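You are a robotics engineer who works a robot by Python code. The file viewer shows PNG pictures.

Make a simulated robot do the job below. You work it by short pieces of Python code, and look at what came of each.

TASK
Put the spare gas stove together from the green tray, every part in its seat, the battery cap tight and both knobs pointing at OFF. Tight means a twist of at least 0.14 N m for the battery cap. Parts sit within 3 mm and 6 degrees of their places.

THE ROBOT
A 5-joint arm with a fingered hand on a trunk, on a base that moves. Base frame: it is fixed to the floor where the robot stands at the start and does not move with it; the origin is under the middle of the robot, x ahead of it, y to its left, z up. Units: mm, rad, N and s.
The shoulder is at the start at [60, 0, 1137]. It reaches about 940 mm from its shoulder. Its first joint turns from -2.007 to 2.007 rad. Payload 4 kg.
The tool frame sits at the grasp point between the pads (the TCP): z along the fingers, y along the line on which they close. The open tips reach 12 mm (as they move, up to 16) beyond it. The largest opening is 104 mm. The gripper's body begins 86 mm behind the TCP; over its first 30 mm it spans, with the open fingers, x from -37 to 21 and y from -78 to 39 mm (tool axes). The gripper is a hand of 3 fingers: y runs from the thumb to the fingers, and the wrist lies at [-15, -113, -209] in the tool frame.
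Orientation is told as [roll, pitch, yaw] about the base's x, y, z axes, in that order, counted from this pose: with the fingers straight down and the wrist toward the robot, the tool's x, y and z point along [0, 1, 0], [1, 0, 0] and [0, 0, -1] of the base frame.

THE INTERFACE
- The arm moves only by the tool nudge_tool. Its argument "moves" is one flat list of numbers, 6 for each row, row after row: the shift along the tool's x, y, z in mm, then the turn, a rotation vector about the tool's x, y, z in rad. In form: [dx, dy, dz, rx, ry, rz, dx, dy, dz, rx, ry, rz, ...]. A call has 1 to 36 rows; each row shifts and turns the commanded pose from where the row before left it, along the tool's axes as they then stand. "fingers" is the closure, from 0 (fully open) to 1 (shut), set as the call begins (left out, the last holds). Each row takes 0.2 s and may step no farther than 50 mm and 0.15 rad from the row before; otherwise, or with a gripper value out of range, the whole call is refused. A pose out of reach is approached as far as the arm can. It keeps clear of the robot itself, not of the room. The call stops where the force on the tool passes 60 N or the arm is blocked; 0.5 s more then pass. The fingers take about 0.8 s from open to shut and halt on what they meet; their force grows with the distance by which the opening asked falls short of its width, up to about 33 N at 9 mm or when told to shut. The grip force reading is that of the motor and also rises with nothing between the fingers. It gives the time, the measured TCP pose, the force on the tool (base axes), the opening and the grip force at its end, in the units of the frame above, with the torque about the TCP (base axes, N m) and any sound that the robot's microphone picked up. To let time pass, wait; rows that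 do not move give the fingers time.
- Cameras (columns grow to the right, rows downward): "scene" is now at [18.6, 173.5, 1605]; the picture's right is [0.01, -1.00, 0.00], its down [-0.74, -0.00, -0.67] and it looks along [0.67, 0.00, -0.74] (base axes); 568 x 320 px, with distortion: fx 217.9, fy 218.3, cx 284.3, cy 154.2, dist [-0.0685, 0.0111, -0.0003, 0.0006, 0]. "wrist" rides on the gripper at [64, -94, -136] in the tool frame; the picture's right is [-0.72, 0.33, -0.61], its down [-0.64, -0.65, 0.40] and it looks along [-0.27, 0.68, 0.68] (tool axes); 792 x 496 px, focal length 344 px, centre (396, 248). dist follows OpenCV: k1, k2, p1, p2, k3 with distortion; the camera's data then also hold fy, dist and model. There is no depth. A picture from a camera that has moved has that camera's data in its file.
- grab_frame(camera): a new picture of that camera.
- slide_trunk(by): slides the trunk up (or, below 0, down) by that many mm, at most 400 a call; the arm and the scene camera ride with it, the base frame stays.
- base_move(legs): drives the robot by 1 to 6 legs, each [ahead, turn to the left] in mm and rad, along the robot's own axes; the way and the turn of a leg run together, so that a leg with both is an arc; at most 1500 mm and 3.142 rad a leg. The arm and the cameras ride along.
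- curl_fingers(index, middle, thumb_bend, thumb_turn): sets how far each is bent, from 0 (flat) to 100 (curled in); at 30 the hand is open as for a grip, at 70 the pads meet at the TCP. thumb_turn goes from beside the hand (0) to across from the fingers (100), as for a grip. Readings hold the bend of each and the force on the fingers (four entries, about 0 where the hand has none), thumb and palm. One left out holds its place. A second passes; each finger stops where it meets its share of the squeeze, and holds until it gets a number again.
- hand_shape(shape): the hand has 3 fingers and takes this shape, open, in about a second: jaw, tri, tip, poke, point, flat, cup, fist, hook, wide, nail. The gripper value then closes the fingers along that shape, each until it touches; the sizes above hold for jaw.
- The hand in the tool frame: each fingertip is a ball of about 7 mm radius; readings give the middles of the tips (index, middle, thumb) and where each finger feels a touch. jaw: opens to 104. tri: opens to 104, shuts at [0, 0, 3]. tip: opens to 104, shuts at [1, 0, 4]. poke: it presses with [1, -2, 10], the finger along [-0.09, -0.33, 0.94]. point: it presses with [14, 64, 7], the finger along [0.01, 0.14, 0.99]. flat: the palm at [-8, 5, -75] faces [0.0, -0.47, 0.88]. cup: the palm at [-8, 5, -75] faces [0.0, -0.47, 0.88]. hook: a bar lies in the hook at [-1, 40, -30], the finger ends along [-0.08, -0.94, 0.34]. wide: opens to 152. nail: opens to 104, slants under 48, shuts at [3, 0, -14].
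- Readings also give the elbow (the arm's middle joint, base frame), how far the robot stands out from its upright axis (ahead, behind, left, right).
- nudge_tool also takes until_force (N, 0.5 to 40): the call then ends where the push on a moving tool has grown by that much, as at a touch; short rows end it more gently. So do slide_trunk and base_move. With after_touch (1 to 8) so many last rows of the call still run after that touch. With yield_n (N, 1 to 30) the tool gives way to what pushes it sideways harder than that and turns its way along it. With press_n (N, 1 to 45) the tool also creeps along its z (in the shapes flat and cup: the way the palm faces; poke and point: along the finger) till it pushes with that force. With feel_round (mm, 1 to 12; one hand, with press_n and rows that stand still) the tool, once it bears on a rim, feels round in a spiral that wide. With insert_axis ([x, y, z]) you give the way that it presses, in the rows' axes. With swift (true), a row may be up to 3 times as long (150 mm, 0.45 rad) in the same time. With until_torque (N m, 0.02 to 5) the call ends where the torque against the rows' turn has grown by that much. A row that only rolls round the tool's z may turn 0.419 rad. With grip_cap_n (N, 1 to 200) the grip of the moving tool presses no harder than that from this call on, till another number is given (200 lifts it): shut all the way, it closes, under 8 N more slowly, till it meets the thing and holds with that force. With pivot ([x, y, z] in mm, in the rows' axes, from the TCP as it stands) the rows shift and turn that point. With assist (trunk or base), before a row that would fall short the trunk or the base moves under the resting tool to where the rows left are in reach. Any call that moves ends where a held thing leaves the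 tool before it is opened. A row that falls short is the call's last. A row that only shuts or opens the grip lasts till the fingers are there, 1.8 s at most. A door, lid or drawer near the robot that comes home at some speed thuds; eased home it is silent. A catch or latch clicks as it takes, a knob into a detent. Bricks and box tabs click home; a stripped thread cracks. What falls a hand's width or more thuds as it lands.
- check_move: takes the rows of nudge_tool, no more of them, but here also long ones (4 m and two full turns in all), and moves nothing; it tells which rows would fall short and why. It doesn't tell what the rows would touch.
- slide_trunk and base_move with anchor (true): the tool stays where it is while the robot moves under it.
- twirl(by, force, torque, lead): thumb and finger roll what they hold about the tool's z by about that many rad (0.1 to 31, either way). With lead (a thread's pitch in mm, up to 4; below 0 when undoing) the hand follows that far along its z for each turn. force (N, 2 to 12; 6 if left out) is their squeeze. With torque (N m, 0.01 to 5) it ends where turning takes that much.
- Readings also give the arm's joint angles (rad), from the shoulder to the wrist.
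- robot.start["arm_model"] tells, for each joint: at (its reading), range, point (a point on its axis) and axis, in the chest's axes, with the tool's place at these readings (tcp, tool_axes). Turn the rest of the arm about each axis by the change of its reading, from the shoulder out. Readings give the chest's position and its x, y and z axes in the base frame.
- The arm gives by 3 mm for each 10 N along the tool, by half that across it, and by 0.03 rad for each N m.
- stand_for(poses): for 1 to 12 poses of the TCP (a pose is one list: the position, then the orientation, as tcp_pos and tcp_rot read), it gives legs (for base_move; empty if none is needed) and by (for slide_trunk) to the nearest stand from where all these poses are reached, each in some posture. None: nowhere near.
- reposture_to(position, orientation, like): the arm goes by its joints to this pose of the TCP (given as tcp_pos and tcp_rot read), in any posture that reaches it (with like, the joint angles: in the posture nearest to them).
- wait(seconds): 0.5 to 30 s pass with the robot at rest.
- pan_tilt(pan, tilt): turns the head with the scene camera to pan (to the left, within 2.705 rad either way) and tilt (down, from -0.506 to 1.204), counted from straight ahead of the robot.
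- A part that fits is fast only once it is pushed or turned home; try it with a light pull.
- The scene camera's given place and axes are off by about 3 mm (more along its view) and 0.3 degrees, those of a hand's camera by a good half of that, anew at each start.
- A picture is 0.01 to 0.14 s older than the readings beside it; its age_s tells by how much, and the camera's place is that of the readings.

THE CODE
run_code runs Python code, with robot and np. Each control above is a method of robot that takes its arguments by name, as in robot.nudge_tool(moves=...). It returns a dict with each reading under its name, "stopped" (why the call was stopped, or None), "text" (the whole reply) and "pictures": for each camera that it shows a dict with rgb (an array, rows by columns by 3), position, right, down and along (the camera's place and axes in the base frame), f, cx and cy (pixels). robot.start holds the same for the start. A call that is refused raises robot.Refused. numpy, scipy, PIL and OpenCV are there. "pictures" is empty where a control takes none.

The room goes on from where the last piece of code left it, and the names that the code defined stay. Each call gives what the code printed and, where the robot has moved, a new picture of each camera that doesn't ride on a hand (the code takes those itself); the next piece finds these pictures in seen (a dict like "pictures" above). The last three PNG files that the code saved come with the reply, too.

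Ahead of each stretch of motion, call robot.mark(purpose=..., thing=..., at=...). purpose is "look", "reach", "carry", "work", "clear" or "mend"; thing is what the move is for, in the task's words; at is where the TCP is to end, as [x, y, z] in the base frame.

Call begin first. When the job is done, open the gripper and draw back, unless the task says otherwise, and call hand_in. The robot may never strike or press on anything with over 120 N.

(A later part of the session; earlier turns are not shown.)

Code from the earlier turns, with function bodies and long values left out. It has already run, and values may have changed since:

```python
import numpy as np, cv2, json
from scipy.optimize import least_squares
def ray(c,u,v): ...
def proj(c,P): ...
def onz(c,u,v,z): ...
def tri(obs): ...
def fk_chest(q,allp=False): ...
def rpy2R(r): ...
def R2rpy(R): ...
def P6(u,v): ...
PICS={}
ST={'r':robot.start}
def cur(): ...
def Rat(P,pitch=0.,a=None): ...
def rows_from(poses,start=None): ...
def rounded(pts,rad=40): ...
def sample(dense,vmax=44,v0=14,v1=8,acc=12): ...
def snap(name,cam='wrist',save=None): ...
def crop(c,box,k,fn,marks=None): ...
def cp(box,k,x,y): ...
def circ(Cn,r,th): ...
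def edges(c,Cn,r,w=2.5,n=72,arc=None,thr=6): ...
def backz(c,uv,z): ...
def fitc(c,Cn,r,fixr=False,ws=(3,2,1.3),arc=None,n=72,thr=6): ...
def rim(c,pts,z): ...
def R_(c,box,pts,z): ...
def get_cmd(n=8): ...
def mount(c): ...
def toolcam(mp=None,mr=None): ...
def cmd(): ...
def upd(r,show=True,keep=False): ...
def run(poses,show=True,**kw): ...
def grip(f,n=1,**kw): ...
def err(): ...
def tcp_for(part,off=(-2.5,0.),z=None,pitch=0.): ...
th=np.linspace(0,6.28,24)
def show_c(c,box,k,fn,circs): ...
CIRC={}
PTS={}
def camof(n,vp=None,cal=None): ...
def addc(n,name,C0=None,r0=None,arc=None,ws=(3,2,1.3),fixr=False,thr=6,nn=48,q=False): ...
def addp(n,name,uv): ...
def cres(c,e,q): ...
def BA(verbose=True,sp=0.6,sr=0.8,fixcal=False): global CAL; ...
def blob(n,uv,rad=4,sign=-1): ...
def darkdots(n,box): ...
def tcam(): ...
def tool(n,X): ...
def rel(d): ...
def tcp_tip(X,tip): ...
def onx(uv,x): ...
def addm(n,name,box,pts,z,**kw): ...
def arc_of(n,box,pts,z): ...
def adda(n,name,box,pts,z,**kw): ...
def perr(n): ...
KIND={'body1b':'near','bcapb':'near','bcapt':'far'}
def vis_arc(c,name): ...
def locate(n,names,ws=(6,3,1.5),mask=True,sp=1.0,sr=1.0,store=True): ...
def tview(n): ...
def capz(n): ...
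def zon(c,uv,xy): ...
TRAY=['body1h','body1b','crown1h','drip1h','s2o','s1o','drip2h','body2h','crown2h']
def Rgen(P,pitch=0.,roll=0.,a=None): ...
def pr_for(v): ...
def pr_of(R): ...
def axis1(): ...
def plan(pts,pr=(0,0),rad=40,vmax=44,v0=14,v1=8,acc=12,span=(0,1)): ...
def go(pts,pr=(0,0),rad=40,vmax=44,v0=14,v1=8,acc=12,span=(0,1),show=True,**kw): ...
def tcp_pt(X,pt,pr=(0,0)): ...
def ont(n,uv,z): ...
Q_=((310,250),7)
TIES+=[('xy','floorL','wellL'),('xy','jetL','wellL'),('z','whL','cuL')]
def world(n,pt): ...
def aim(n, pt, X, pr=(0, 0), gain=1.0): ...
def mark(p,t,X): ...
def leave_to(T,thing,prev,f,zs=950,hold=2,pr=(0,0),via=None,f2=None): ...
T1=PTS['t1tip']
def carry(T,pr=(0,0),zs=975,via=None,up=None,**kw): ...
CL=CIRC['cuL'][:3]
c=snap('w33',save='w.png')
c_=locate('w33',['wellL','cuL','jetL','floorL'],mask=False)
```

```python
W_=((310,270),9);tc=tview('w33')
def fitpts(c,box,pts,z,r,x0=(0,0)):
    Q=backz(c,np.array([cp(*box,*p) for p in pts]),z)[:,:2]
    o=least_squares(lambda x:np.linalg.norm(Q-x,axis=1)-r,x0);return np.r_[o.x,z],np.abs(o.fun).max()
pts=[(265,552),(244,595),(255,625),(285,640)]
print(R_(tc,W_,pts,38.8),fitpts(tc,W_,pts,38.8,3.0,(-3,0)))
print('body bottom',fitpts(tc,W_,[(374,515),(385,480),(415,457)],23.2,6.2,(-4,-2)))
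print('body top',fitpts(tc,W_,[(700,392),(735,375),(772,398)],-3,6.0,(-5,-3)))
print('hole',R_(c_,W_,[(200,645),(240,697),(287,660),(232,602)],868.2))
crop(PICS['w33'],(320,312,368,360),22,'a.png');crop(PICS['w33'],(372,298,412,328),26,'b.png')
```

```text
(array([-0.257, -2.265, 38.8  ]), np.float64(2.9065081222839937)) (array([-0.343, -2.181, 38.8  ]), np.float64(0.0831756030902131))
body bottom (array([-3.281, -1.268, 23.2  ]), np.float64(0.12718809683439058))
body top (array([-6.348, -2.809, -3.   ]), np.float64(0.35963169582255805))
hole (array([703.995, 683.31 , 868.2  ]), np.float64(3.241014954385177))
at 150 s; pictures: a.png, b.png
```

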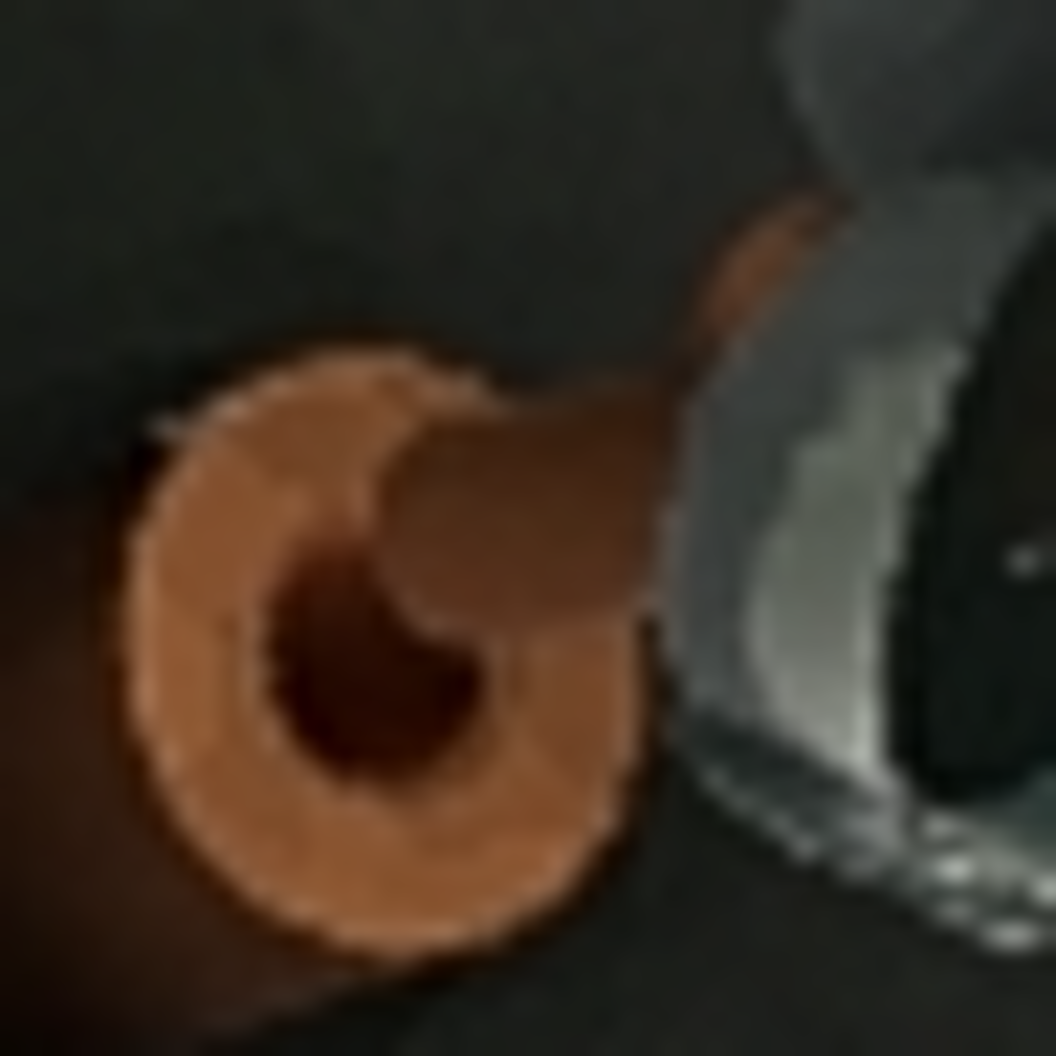

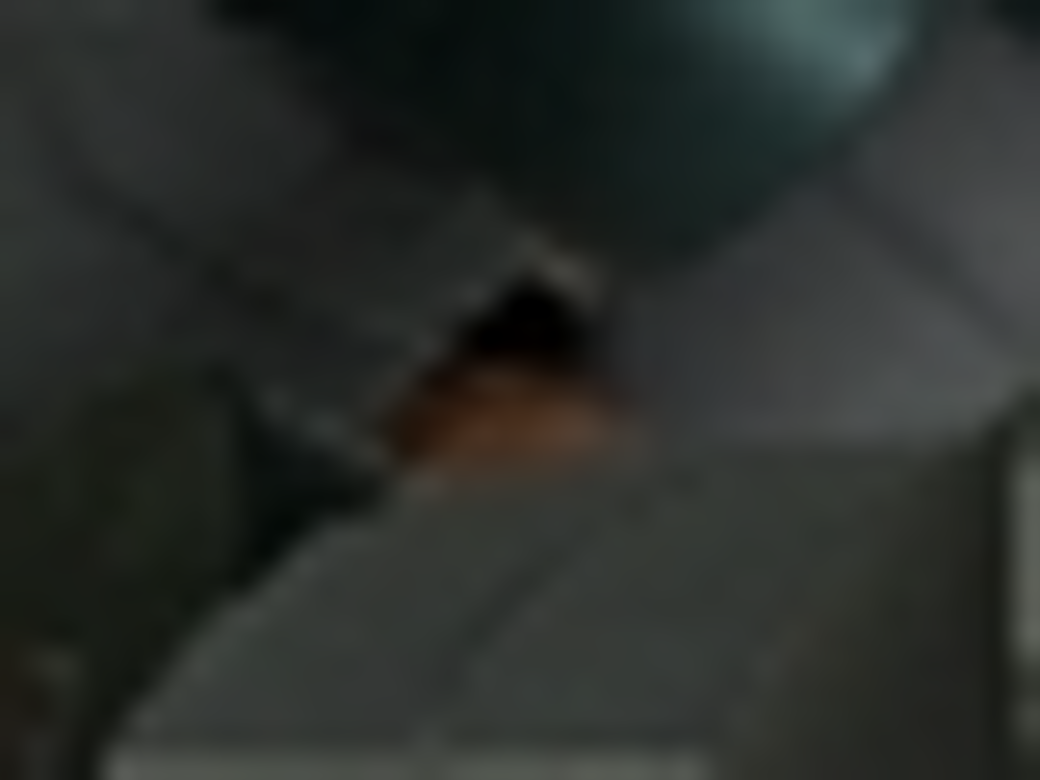

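```python
PIN=[-0.4,-2.1,38.4]
pr=pr_for([0.135,0.02,1]);print(pr)
T=aim('w33',PIN,CL+[0,0,3.8],pr,0.7)
go([T],pr=pr,vmax=2.5,v0=2,v1=2)
c=snap('w34');c_=locate('w34',['wellL','cuL','jetL','floorL'],mask=False)
print('pin-socket',world('w34',PIN)-CL,camof('w34')['tcp'][1]@[0.135,0.02,1])
crop(PICS['w34'],(320,312,368,360),22,'a.png',np.vstack([proj(c_,circ(world('w34',PIN),3.0,th)),proj(c_,circ(CL,3.4,th))]))
```

```text
[ 0.008 -0.226]
t 151.5 pos [702.0, 688.3, 911.8] rot [-0.134, 0.02, 0.878] F [0.0, 1.1, -0.3] T [0.0, 0.01, 0.0] gap 0.2 gf 8.4 ff [0.0, 7.4, 0.0, 0.0, 10.1, 0.1] stop None
  extra {'touch': [None, [-9.0, 2.9, 5.0], [-1.2, -6.5, 4.4]], "joints allow a turn about the tool's z of": [0.0, 0.0]}
w34 corr [ 0.585  0.745 -1.368 -5.7   -0.862  0.495] wellL:72/74 cuL:43/45 jetL:48/48 floorL:58/65 | true-cmd [ 0.355 -0.209  1.539]
pin-socket [ 0.455 -0.436  4.346] [ 0.001 -0.006 -1.009]
at 152 s; pictures: scene, a.png
```

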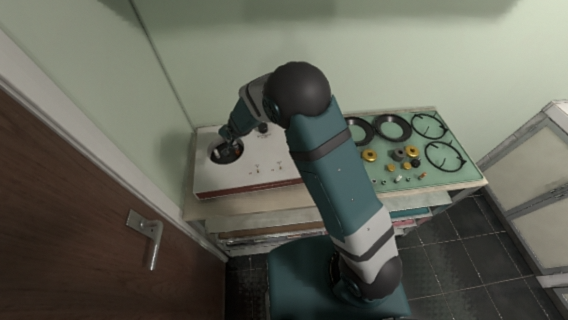

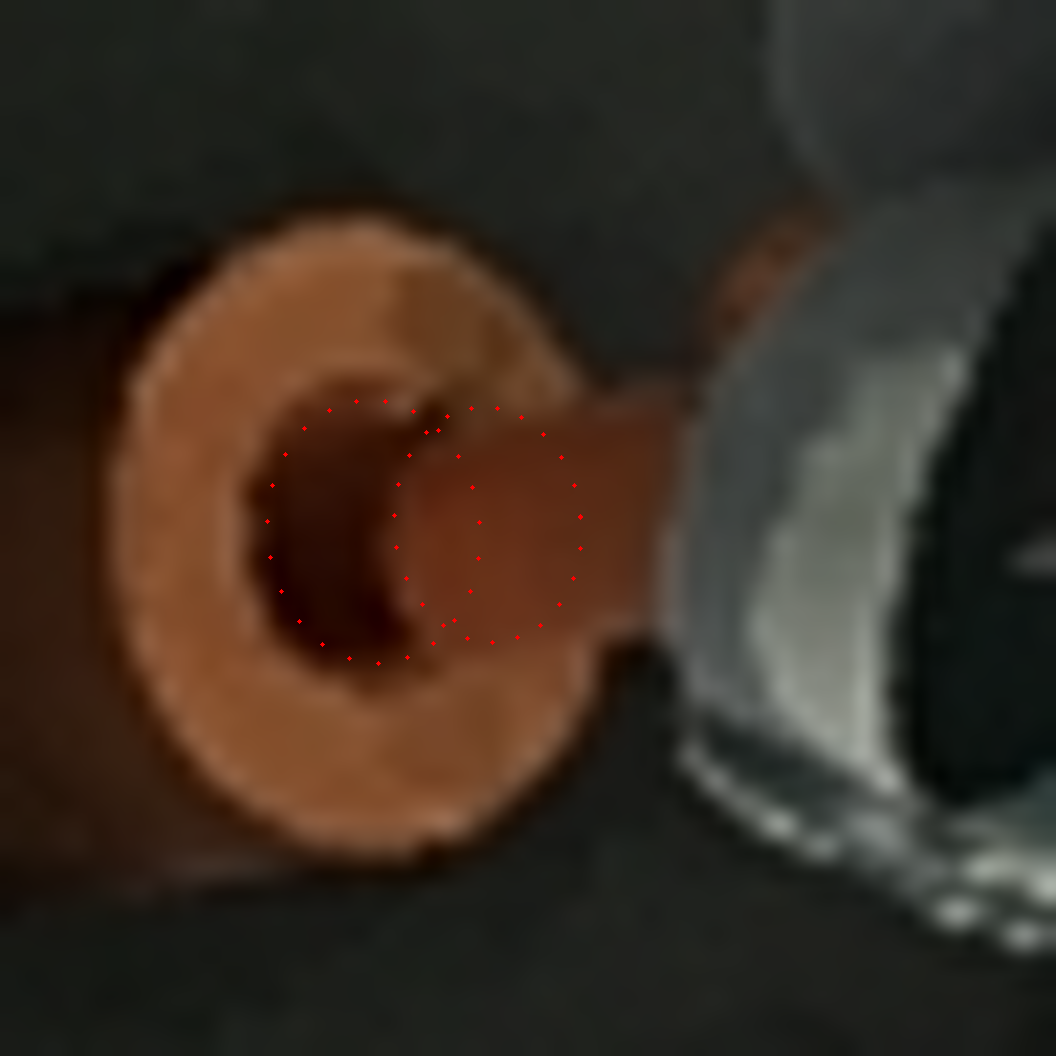

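```python
X_=((320,312),22)
zp=world('w34',PIN)[2]
pc,e=fitpts(c_,X_,[(450,432),(410,462),(385,550),(420,635),(480,665)],zp,3.0,CL[:2]);print(pc-CL,e)
P=rel([*(CL-pc)[:2],0])
go([P+[0,0,-1.5],P+[0,0,-24]],pr=pr,rad=1,vmax=3,v0=2,v1=2,acc=1,until_force=4)
c=snap('w35');c_=locate('w35',['wellL','jetL','floorL'],mask=False)
print('pin-socket',world('w35',PIN)-CL)
crop(PICS['w35'],(290,260,430,400),8,'a.png')
```

```text
[ 0.113 -0.976  4.346] 0.01847473158637669
t 153.9 pos [701.7, 689.7, 891.2] rot [-0.133, 0.02, 0.878] F [-1.0, -0.7, 0.7] T [0.0, 0.01, -0.04] gap 0.2 gf 10.8 ff [0.0, 9.2, 0.1, 0.1, 13.6, 0.1] stop stopped in row 9: the force on the tool changed by as much as was asked; the commanded pose now lies on the row's line, as far along as the tool got
  extra {'touch': [None, [-9.9, 3.5, 5.0], [-1.2, -8.0, 3.8]], "joints allow a turn about the tool's z of": [0.0, 0.0], 'heard': 'snap', 'stopped in row 9': "the force on the tool changed by as much as was asked; the commanded pose now lies on the row's line, as far along as the tool got"}
w35 corr [ 0.078  0.417 -0.549 -1.974 -0.085 -0.006] wellL:67/68 jetL:48/48 floorL:56/63 | true-cmd None
pin-socket [ -0.414   0.8   -15.465]
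at 154 s; pictures: scene, a.png
```

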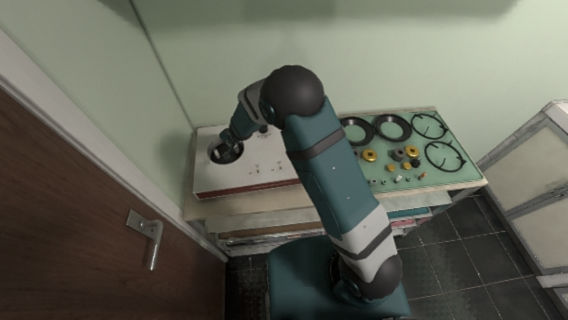

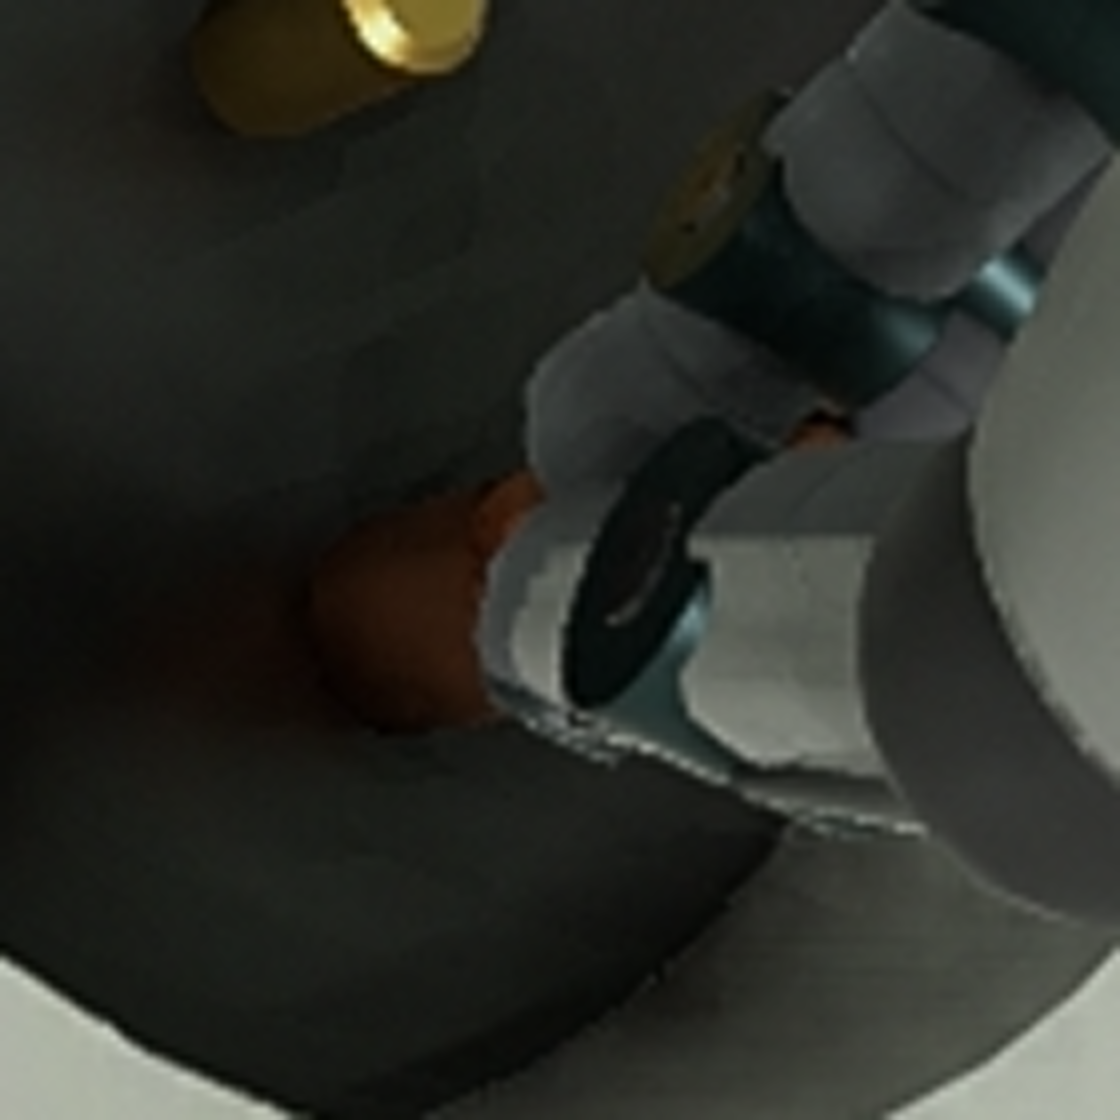

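```python
E2=PTS['e2tip']
leave_to(tcp_for(E2,off=(-1.5,-0.3),z=864),'white electrode','copper probe',0.73)
c=snap('w36',save='w.png');c_=locate('w36',TRAY);print(tool('w36',E2),ST['r']['fingertips'])
show_c(c_,(310,250,450,390),7,'a.png',[([*E2[:2],867],6.3),([*E2[:2],824.5],9)])
```

```text
t 159.5 pos [612.9, 41.4, 862.1] rot [0.001, 0.0, -0.671] F [-0.1, -0.4, 0.3] T [-0.01, 0.02, 0.03] gap 28.2 gf 0.1 ff [0.0, 0.0, 0.1, 0.0, 0.0, 0.1] stop None
  extra {"joints allow a turn about the tool's z of": [0.0, 0.0]}
w36 corr [-0.301 -1.28  -0.882  1.052 -0.842  1.189] body1b:20/20 crown1h:39/45 s2o:47/47 drip2h:55/67 body2h:48/48 crown2h:44/48 | true-cmd [-0.551  0.914 -2.782]
[ -1.839   0.7   -14.849] [[6.0, 20.8, 4.1], [-11.6, 20.8, 4.2], [-1.0, -22.3, 3.9]]
at 159 s; pictures: scene, w.png, a.png
```

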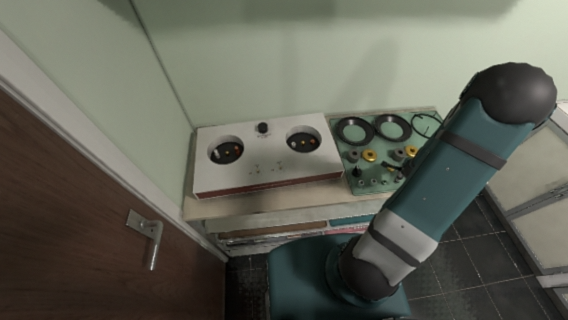

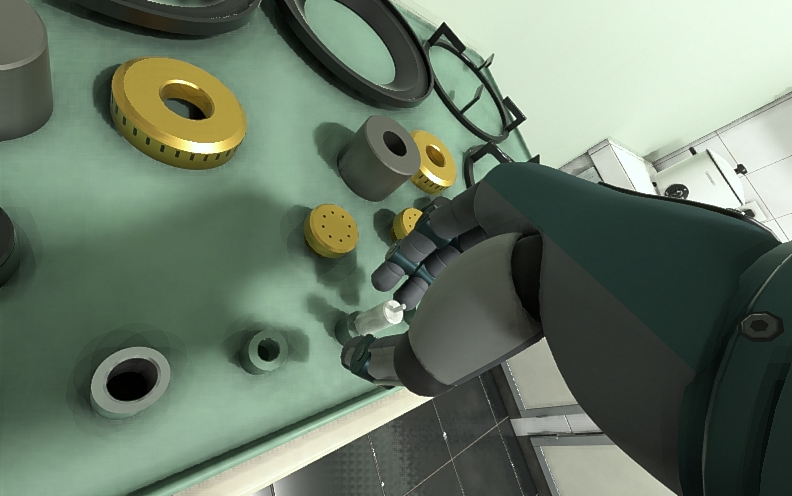

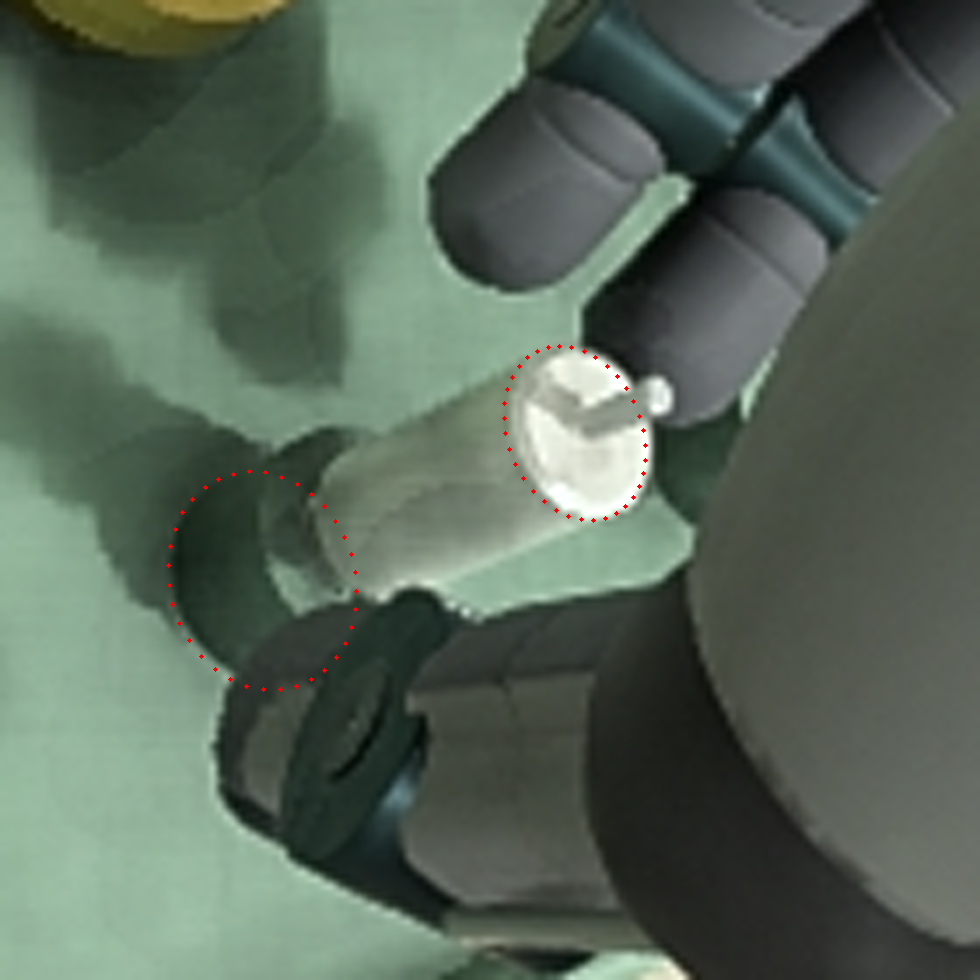

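```python
def close_on(n,X,want,cap=12,f=1.0,thr=0.5):
    d=tool(n,X)-np.array(want,float);P,R=cmd();dw=camof(n)['tcp'][1]@d;print('shift',dw)
    poses=[(P+dw,Rgen(P+dw,*pr_of(R)))]*2 if np.linalg.norm(dw)>thr else [(P,R)]
    r=run(poses,fingers=f,grip_cap_n=cap);print('  tips',r['fingertips']);return r
close_on('w36',E2,[-1.2,-0.4,-12.2])
c=snap('w37');c_=locate('w37',TRAY);print(tool('w37',E2))
show_c(c_,(310,250,450,390),7,'a.png',[([*E2[:2],867],6.3)])
```

```text
shift [ 0.462 -1.189  2.647]
t 160.4 pos [612.5, 38.4, 864.1] rot [-0.002, -0.001, -0.668] F [0.6, -0.3, 0.6] T [-0.01, 0.0, 0.03] gap 6.8 gf 0.0 ff [0.4, 0.6, 0.0, 0.0, 1.0, 0.0] stop None
  extra {'touch': [[1.7, 7.7, 4.4], [-5.9, 6.5, 4.6], [-0.5, -3.7, 4.1]], "joints allow a turn about the tool's z of": [0.0, 0.0]}
  tips [[6.0, 12.2, 4.6], [-11.1, 11.7, 3.9], [-0.3, -11.0, 3.2]]
w37 corr [ 0.952  0.424  0.113  2.395 -1.676 -0.783] body1b:19/19 crown1h:37/43 s2o:47/47 drip2h:54/68 body2h:48/48 crown2h:47/48 | true-cmd [-0.16   0.806 -2.434]
[ -1.376  -0.765 -11.85 ]
at 160 s; pictures: scene, a.png
```

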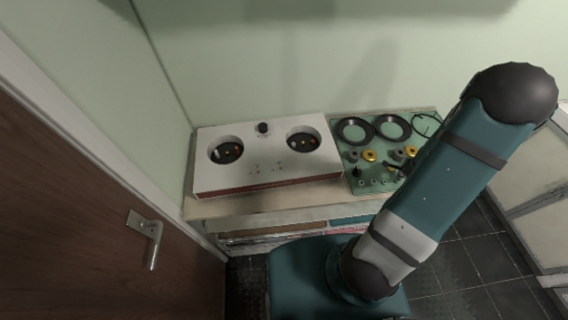

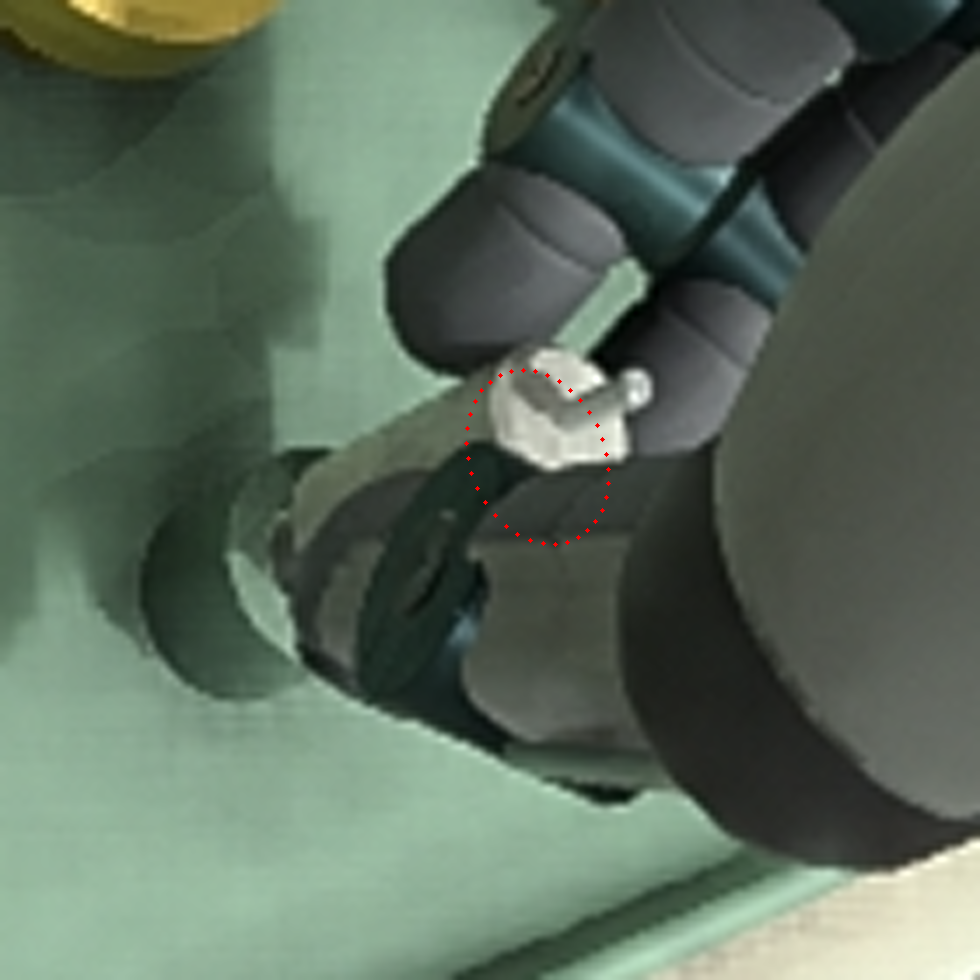

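```python
grip(1.0,n=3)
c=snap('w38');c_=locate('w38',TRAY);print(tool('w38',E2))
show_c(c_,(310,250,450,390),7,'a.png',[([*E2[:2],867],6.3)])
```

```text
t 161.3 pos [612.4, 38.5, 863.9] rot [-0.002, 0.0, -0.668] F [-0.3, 0.4, -0.1] T [0.01, -0.01, 0.0] gap 4.8 gf 12.3 ff [5.3, 4.2, 0.0, 0.0, 10.5, 0.2] stop None
  extra {'mean force': [-0.09, 0.33, 0.52], 'touch': [[2.9, 6.6, 3.1], [-7.2, 7.3, 2.8], [0.0, -2.0, 3.0]], "joints allow a turn about the tool's z of": [0.0, 0.0]}
  tips [[6.9, 10.1, 3.8], [-11.1, 10.3, 4.1], [1.0, -7.4, 2.1]]
w38 corr [ 0.942  0.396  0.173  1.598 -2.07  -0.639] body1b:19/19 crown1h:40/47 s2o:47/48 drip2h:53/65 body2h:48/48 crown2h:44/48 | true-cmd [-0.27   0.879 -2.574]
[ -1.369  -0.636 -11.99 ]
at 161 s; pictures: scene, a.png
```

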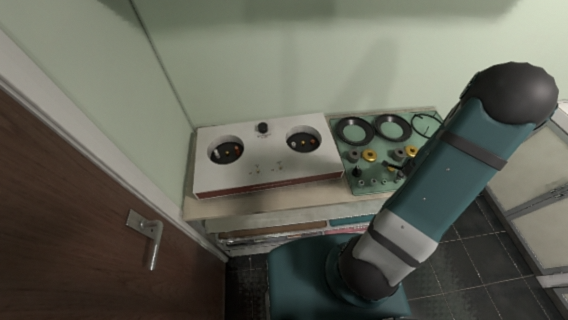

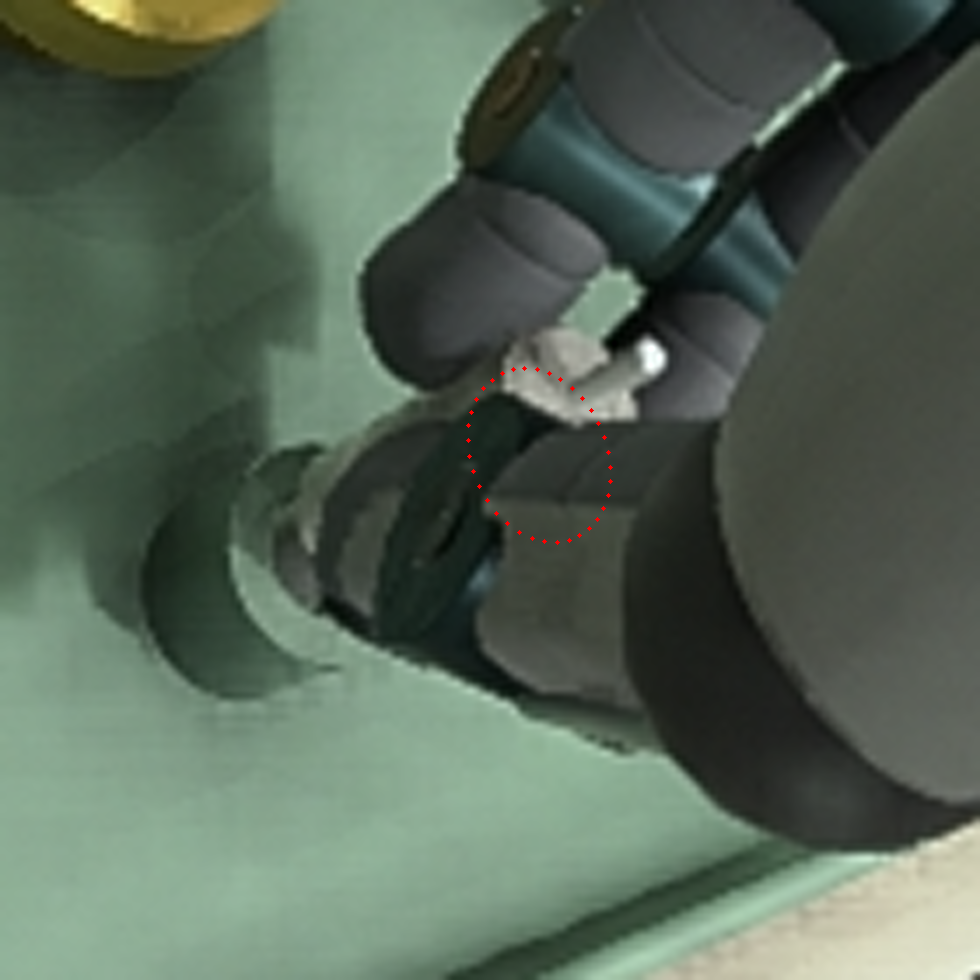

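```python
WRr=CIRC['wellR'][:3]+CIRC['whL'][:3]-CIRC['wellL'][:3];print(WRr,CIRC['wellR'],CIRC['cuR'])
mark('carry','white electrode',[WRr[0],WRr[1],892])
carry(tcp_pt(WRr+[0,0,9],[-2,1.5,38.6]),zs=965)
c=snap('w39',save='w.png')
for nm,src in(('whR','whL'),('jetR','jetL'),('floorR','floorL')): CIRC[nm]=CIRC[src]+np.r_[CIRC['wellR'][:3]-CIRC['wellL'][:3],0]
KIND['floorR']='far';TIES+=[('xy','floorR','wellR'),('xy','jetR','wellR'),('z','whR','cuL'),('z','floorR','floorL'),('z','jetR','jetL')]
c_=locate('w39',['wellR','cuR','jetR','floorR','whR'],mask=False);crop(c,(310,270,430,390),9,'a.png');print(ST['r']['fingertips'],tool('w39',WRr))
```

```text
[754.224 453.073 868.166] [762.915 411.838 895.117  74.821] [772.04  370.79  868.177   8.13 ]
t 164.8 pos [751.8, 455.7, 916.2] rot [-0.002, 0.002, 0.266] F [0.0, -0.6, -1.1] T [0.01, -0.02, -0.01] gap 4.5 gf 12.0 ff [10.5, 9.7, 0.0, 0.0, 11.0, 0.0] stop None
  extra {'touch': [[2.7, 7.0, 3.1], [-6.9, 7.2, 4.1], [0.6, -2.8, 2.7]], "joints allow a turn about the tool's z of": [0.0, 0.0]}
w39 corr [-0.557 -0.068  0.152  0.217  0.922 -0.705] wellR:47/50 cuR:48/48 jetR:48/48 floorR:51/56 whR:39/45 | true-cmd [-1.011  1.019  0.586]
[[5.8, 10.0, 3.0], [-10.9, 8.9, 3.6], [-0.1, -7.0, 3.0]] [-3.177  2.342 48.185]
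at 165 s; pictures: scene, w.png, a.png
```

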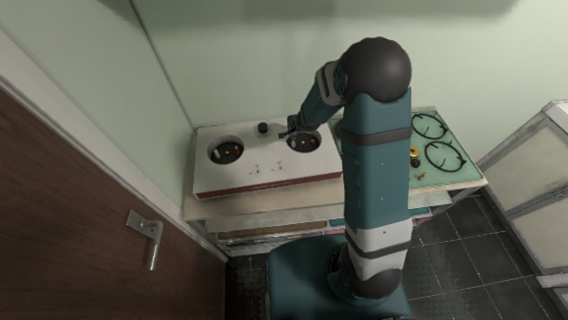

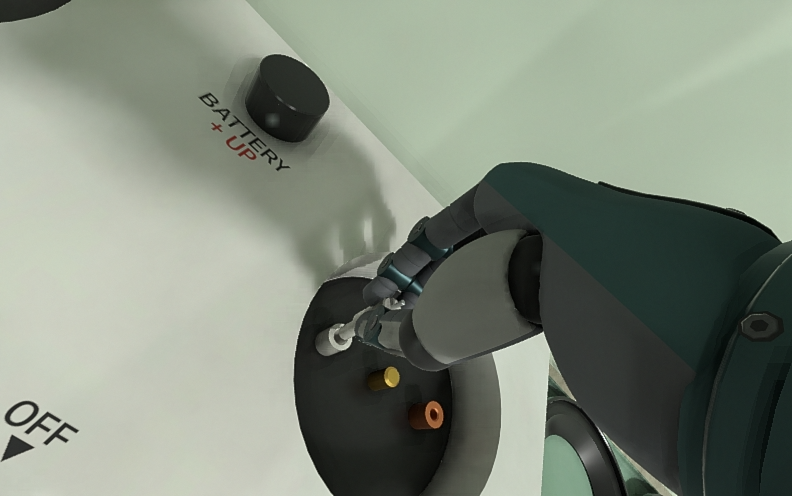

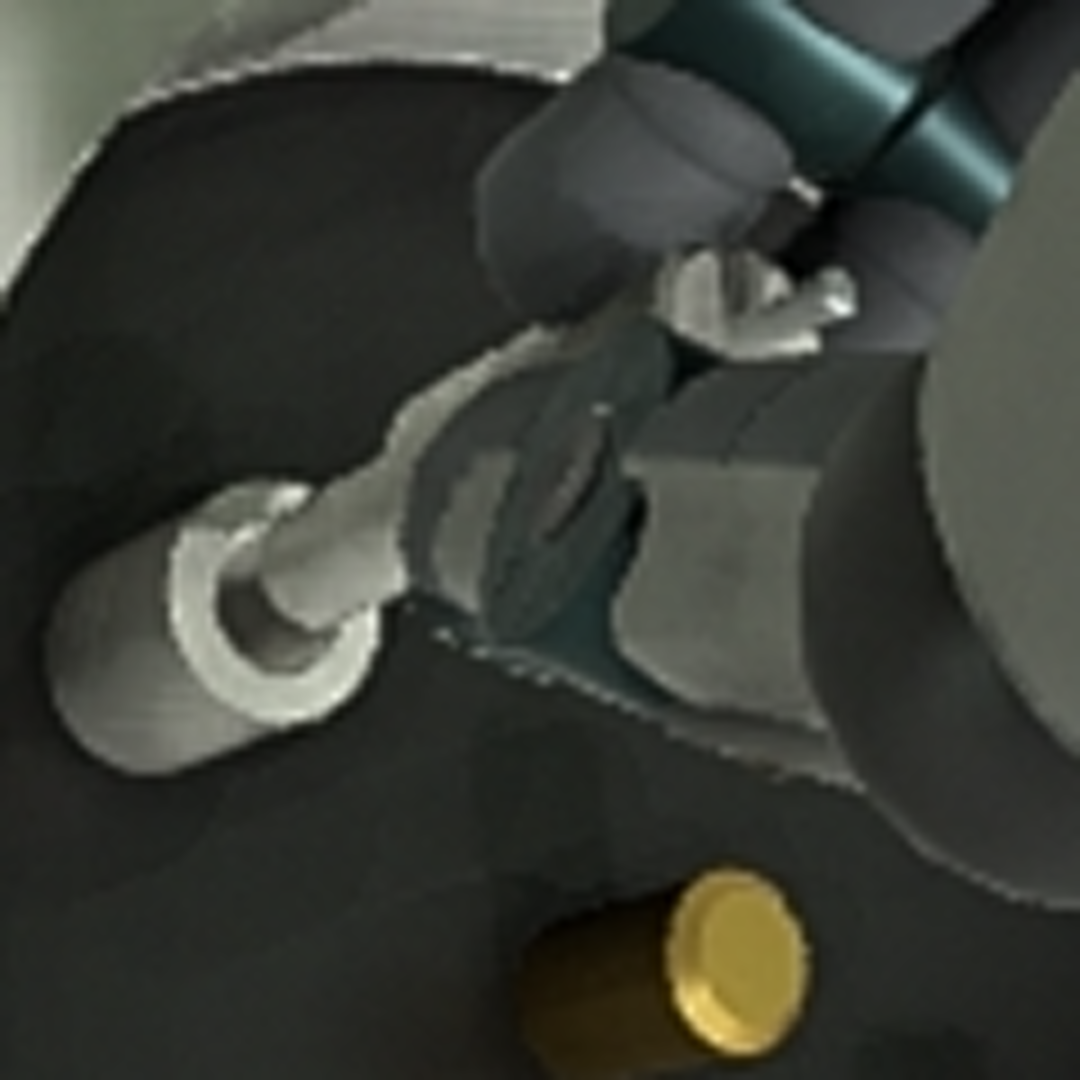

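```python
BA(verbose=['wellR','whR','cuR','jetR','w39'],sp=1.0,sr=1.3)
tc=tview('w39')
tip=ont('w39',cp(*W_,836,293),-12);PIN,e=fitpts(tc,W_,[(275,530),(258,570),(275,610),(320,631)],38.5,3.9,(-2,0));print(tip,PIN,e)
print('body bottom',fitpts(tc,W_,[(385,455),(398,415),(425,392)],23.2,6.2,(-2,0)))
WRr=CIRC['whR'][:3];pr=pr_for(PIN-tip);print(pr)
RW=['wellR','cuR','jetR','floorR','whR']
go([aim('w39',PIN,WRr+[0,0,3.8],pr,0.7)],pr=pr,vmax=3,v0=2,v1=2)
c=snap('w40');c_=locate('w40',RW,mask=False)
print('pin-socket',world('w40',PIN)-WRr)
crop(PICS['w40'],(320,312,368,360),22,'a.png',np.vstack([proj(c_,circ(world('w40',PIN),3.9,th)),proj(c_,circ(WRr,4.6,th))]))
```

```text
cal [-1.553 -1.3    1.267  4.821  2.216  0.188 -0.317] [0.59  0.82  0.961 0.98  0.765 0.995 0.231] rms 0.35983253599493215
w39 [-0.538 -0.211 -0.055  0.568  0.707 -0.25 ]
wellR [762.668 412.065 895.326  74.781] [1.015 0.749 1.15 ]
cuR [771.867 371.058 868.361   8.136] [1.021 0.774 1.189]
whR [753.893 453.003 868.354   8.115] [1.021 0.748 1.189]
jetR [762.714 412.097 870.851   6.048] [1.017 0.752 1.186]
[ -1.935   4.505 -12.   ] [-1.038  0.096 38.5  ] 0.18726431096734286
body bottom (array([-1.828,  2.961, 23.2  ]), np.float64(0.05572931898436284))
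[-0.087 -0.026]
t 165.9 pos [749.9, 453.6, 910.6] rot [-0.019, -0.084, 0.288] F [-1.1, -0.9, -0.9] T [0.03, -0.01, 0.0] gap 4.5 gf 12.0 ff [10.4, 9.7, 0.0, 0.1, 11.0, 0.1] stop None
  extra {'touch': [[2.7, 6.7, 2.8], [-7.2, 7.2, 4.0], [-0.1, -2.5, 2.8]], "joints allow a turn about the tool's z of": [0.0, 0.0]}
w40 corr [ 0.109  0.242  0.274 -0.377  0.346  0.411] wellR:48/51 cuR:48/48 jetR:48/48 floorR:49/56 whR:41/45 | true-cmd [-0.847  0.717  0.665]
pin-socket [-0.207  0.074  4.19 ]
at 166 s; pictures: scene, a.png
```

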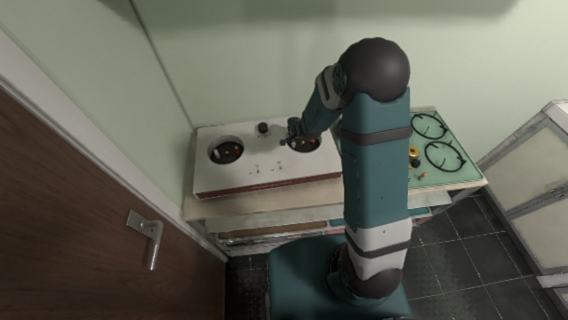

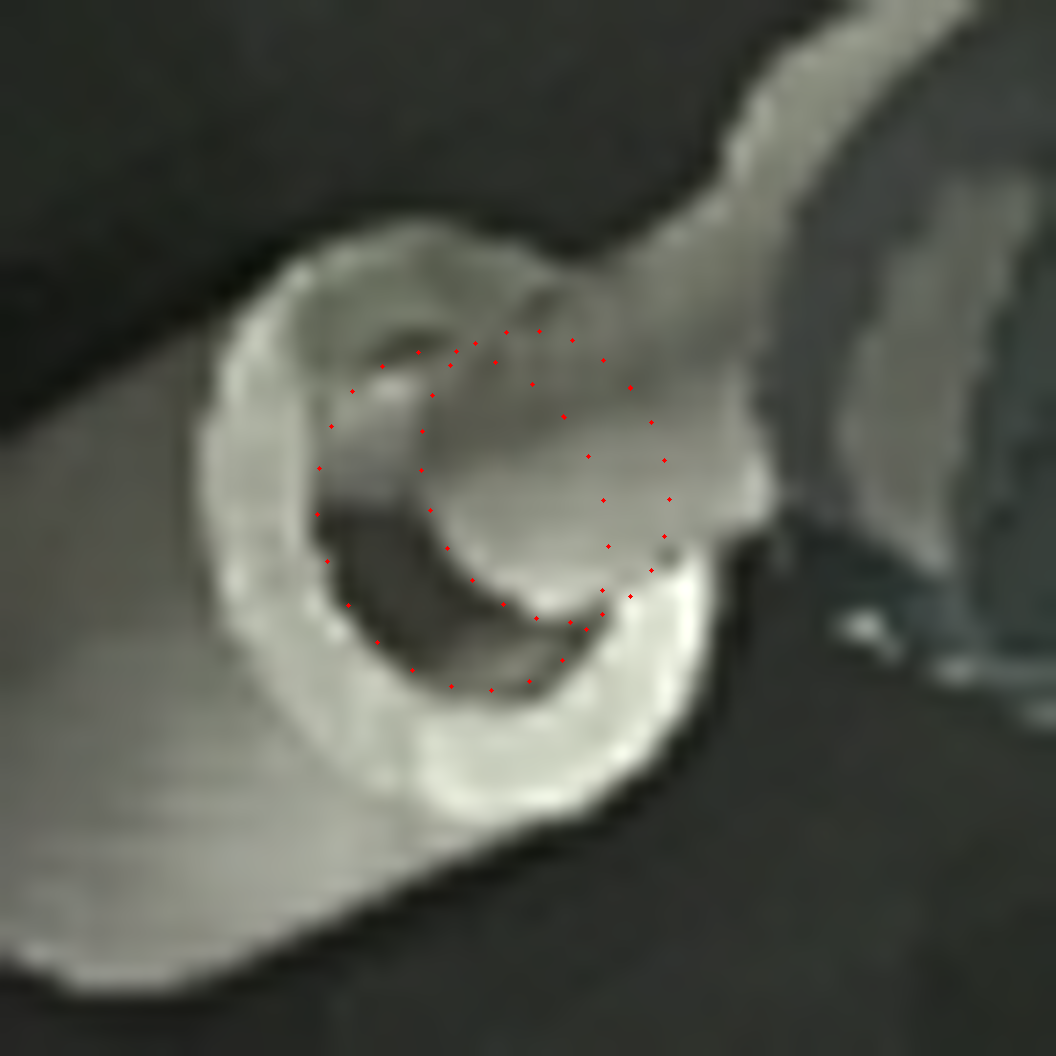

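```python
def insert(dxy,depth,pr,F=4,v=3):
    P=rel([dxy[0],dxy[1],0]);return go([P+[0,0,-1.5],P+[0,0,-depth]],pr=pr,rad=1,vmax=v,v0=2,v1=2,acc=1,until_force=F)
insert([0.2,-0.1],24,pr)
c=snap('w41');c_=locate('w41',RW[:-1],mask=False)
print('pin-socket',world('w41',PIN)-WRr)
```

```text
t 168.3 pos [749.8, 453.8, 889.8] rot [-0.019, -0.084, 0.288] F [0.2, 0.8, 1.2] T [0.0, -0.02, 0.04] gap 4.5 gf 11.9 ff [11.1, 10.3, 0.1, 0.1, 11.4, 0.0] stop stopped in row 9: the force on the tool changed by as much as was asked; the commanded pose now lies on the row's line, as far along as the tool got
  extra {'touch': [[3.6, 6.3, 3.4], [-6.8, 6.9, 4.1], [0.6, -2.0, 2.7]], "joints allow a turn about the tool's z of": [0.0, 0.0], 'heard': 'snap', 'stopped in row 9': "the force on the tool changed by as much as was asked; the commanded pose now lies on the row's line, as far along as the tool got"}
w41 corr [ 0.65  -0.463  0.388 -0.863  0.616  0.152] wellR:50/53 cuR:48/48 jetR:33/34 floorR:48/55 | true-cmd None
pin-socket [  0.224  -0.451 -16.497]
at 168 s; pictures: scene
```

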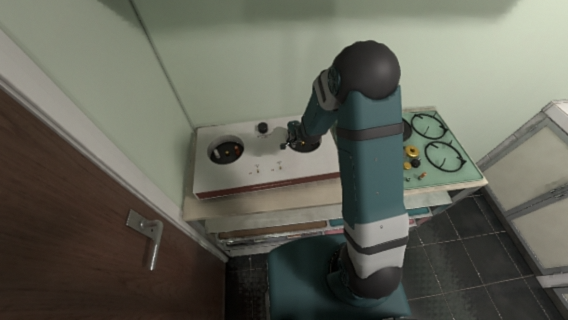

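```python
T2=PTS['t2tip']
leave_to(tcp_for(T2,off=(-1.4,0.6),z=865),'copper probe','white electrode',0.73,zs=940)
c=snap('w42',save='w.png');c_=locate('w42',TRAY);print(tool('w42',T2),ST['r']['fingertips'])
show_c(c_,(310,250,450,390),7,'a.png',[([*T2[:2],867],6.3),([*T2[:2],824.5],8)])
```

```text
t 173.2 pos [631.1, -65.3, 864.6] rot [-0.002, -0.006, -0.803] F [0.6, 1.6, -0.3] T [0.03, 0.0, -0.03] gap 30.0 gf 0.0 ff [0.0, 0.0, 0.0, 0.0, 0.0, 0.0] stop None
  extra {"joints allow a turn about the tool's z of": [0.0, 0.0]}
w42 corr [ 0.824  0.065  0.365  0.228 -0.258 -0.411] drip2h:21/30 body2h:48/48 crown2h:43/44 | true-cmd [ 2.433 -0.769 -0.035]
[ -2.637  -1.577 -11.211] [[5.4, 20.7, 3.7], [-11.3, 22.3, 3.2], [-0.1, -21.6, 3.1]]
at 173 s; pictures: scene, w.png, a.png
```

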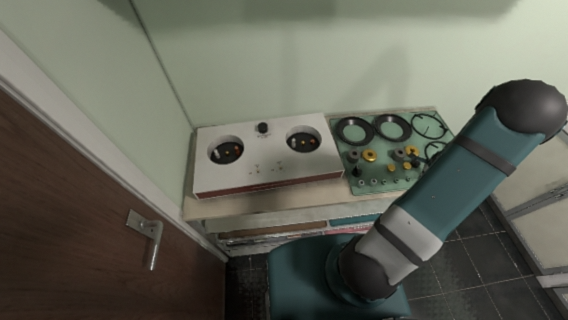

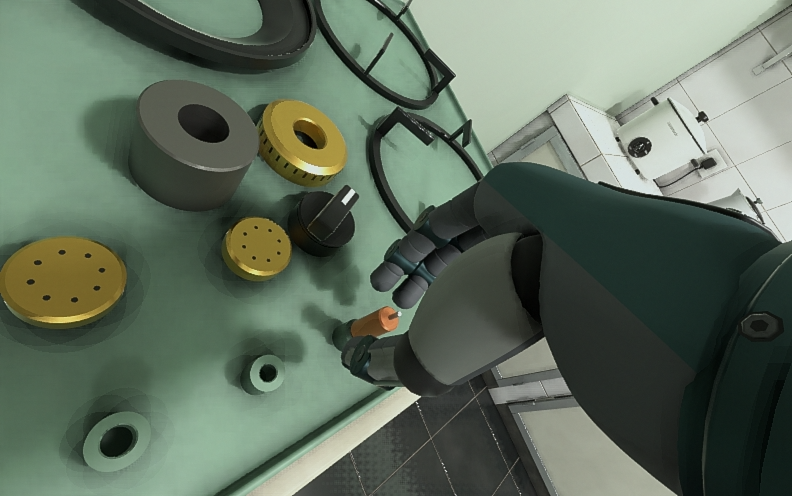

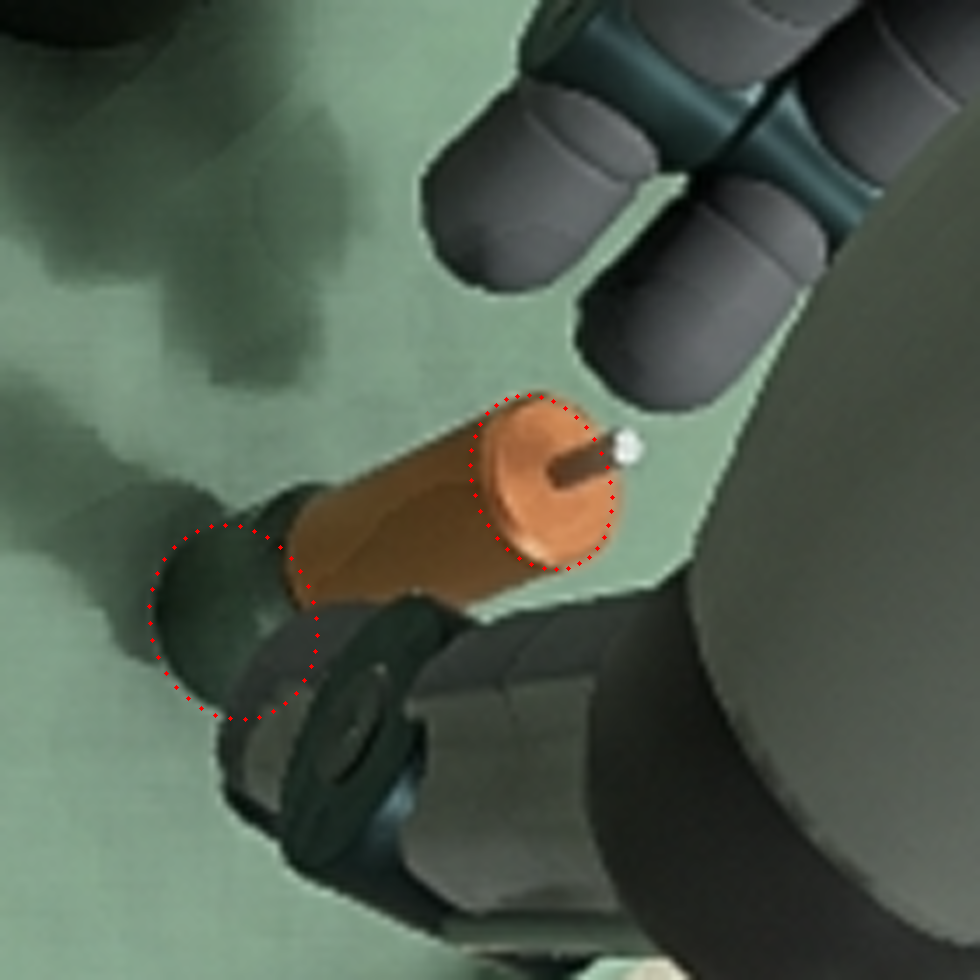

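```python
def close_on(n,X,want,cap=12,f=1.0,thr=0.5,still=5):
    d=tool(n,X)-np.array(want,float);P,R=cmd();dw=camof(n)['tcp'][1]@d;print('shift',dw)
    poses=[(P+dw,Rgen(P+dw,*pr_of(R)))]*(1+still) if np.linalg.norm(dw)>thr else [(P,R)]
    r=run(poses,fingers=f,grip_cap_n=cap);print('  tips',r['fingertips']);return r
X=world('w42',ont('w42',cp(*Q_,627,445),-11.3));print(X,T2)
close_on('w42',X,[-1.3,0.5,-12])
c=snap('w43');c_=locate('w43',TRAY);print(tool('w43',X))
show_c(c_,(310,250,450,390),7,'a.png',[([*X[:2],867],6.3)])
```

```text
[628.792 -66.159 876.261] [628.898 -65.869 876.171]
shift [-2.508  0.272 -0.709]
t 174.9 pos [629.7, -64.9, 865.0] rot [0.002, -0.001, -0.81] F [0.3, -0.7, 0.4] T [0.01, 0.02, 0.04] gap 5.7 gf 8.3 ff [4.4, 1.7, 0.1, 0.1, 5.4, 0.1] stop None
  extra {'mean force': [0.17, -0.06, 0.35], 'touch': [[2.2, 6.3, 3.5], [-7.5, 4.7, 3.0], [-2.2, -4.2, 3.1]], "joints allow a turn about the tool's z of": [0.0, 0.0]}
  tips [[5.7, 10.2, 4.0], [-10.8, 9.5, 4.1], [0.3, -9.9, 3.0]]
w43 corr [-1.163 -0.238 -0.528 -0.094 -0.713 -0.227] drip2h:23/30 body2h:48/48 crown2h:42/44 | true-cmd [ 1.554 -0.945  0.181]
[ -0.49    0.934 -11.789]
at 175 s; pictures: scene, a.png
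```

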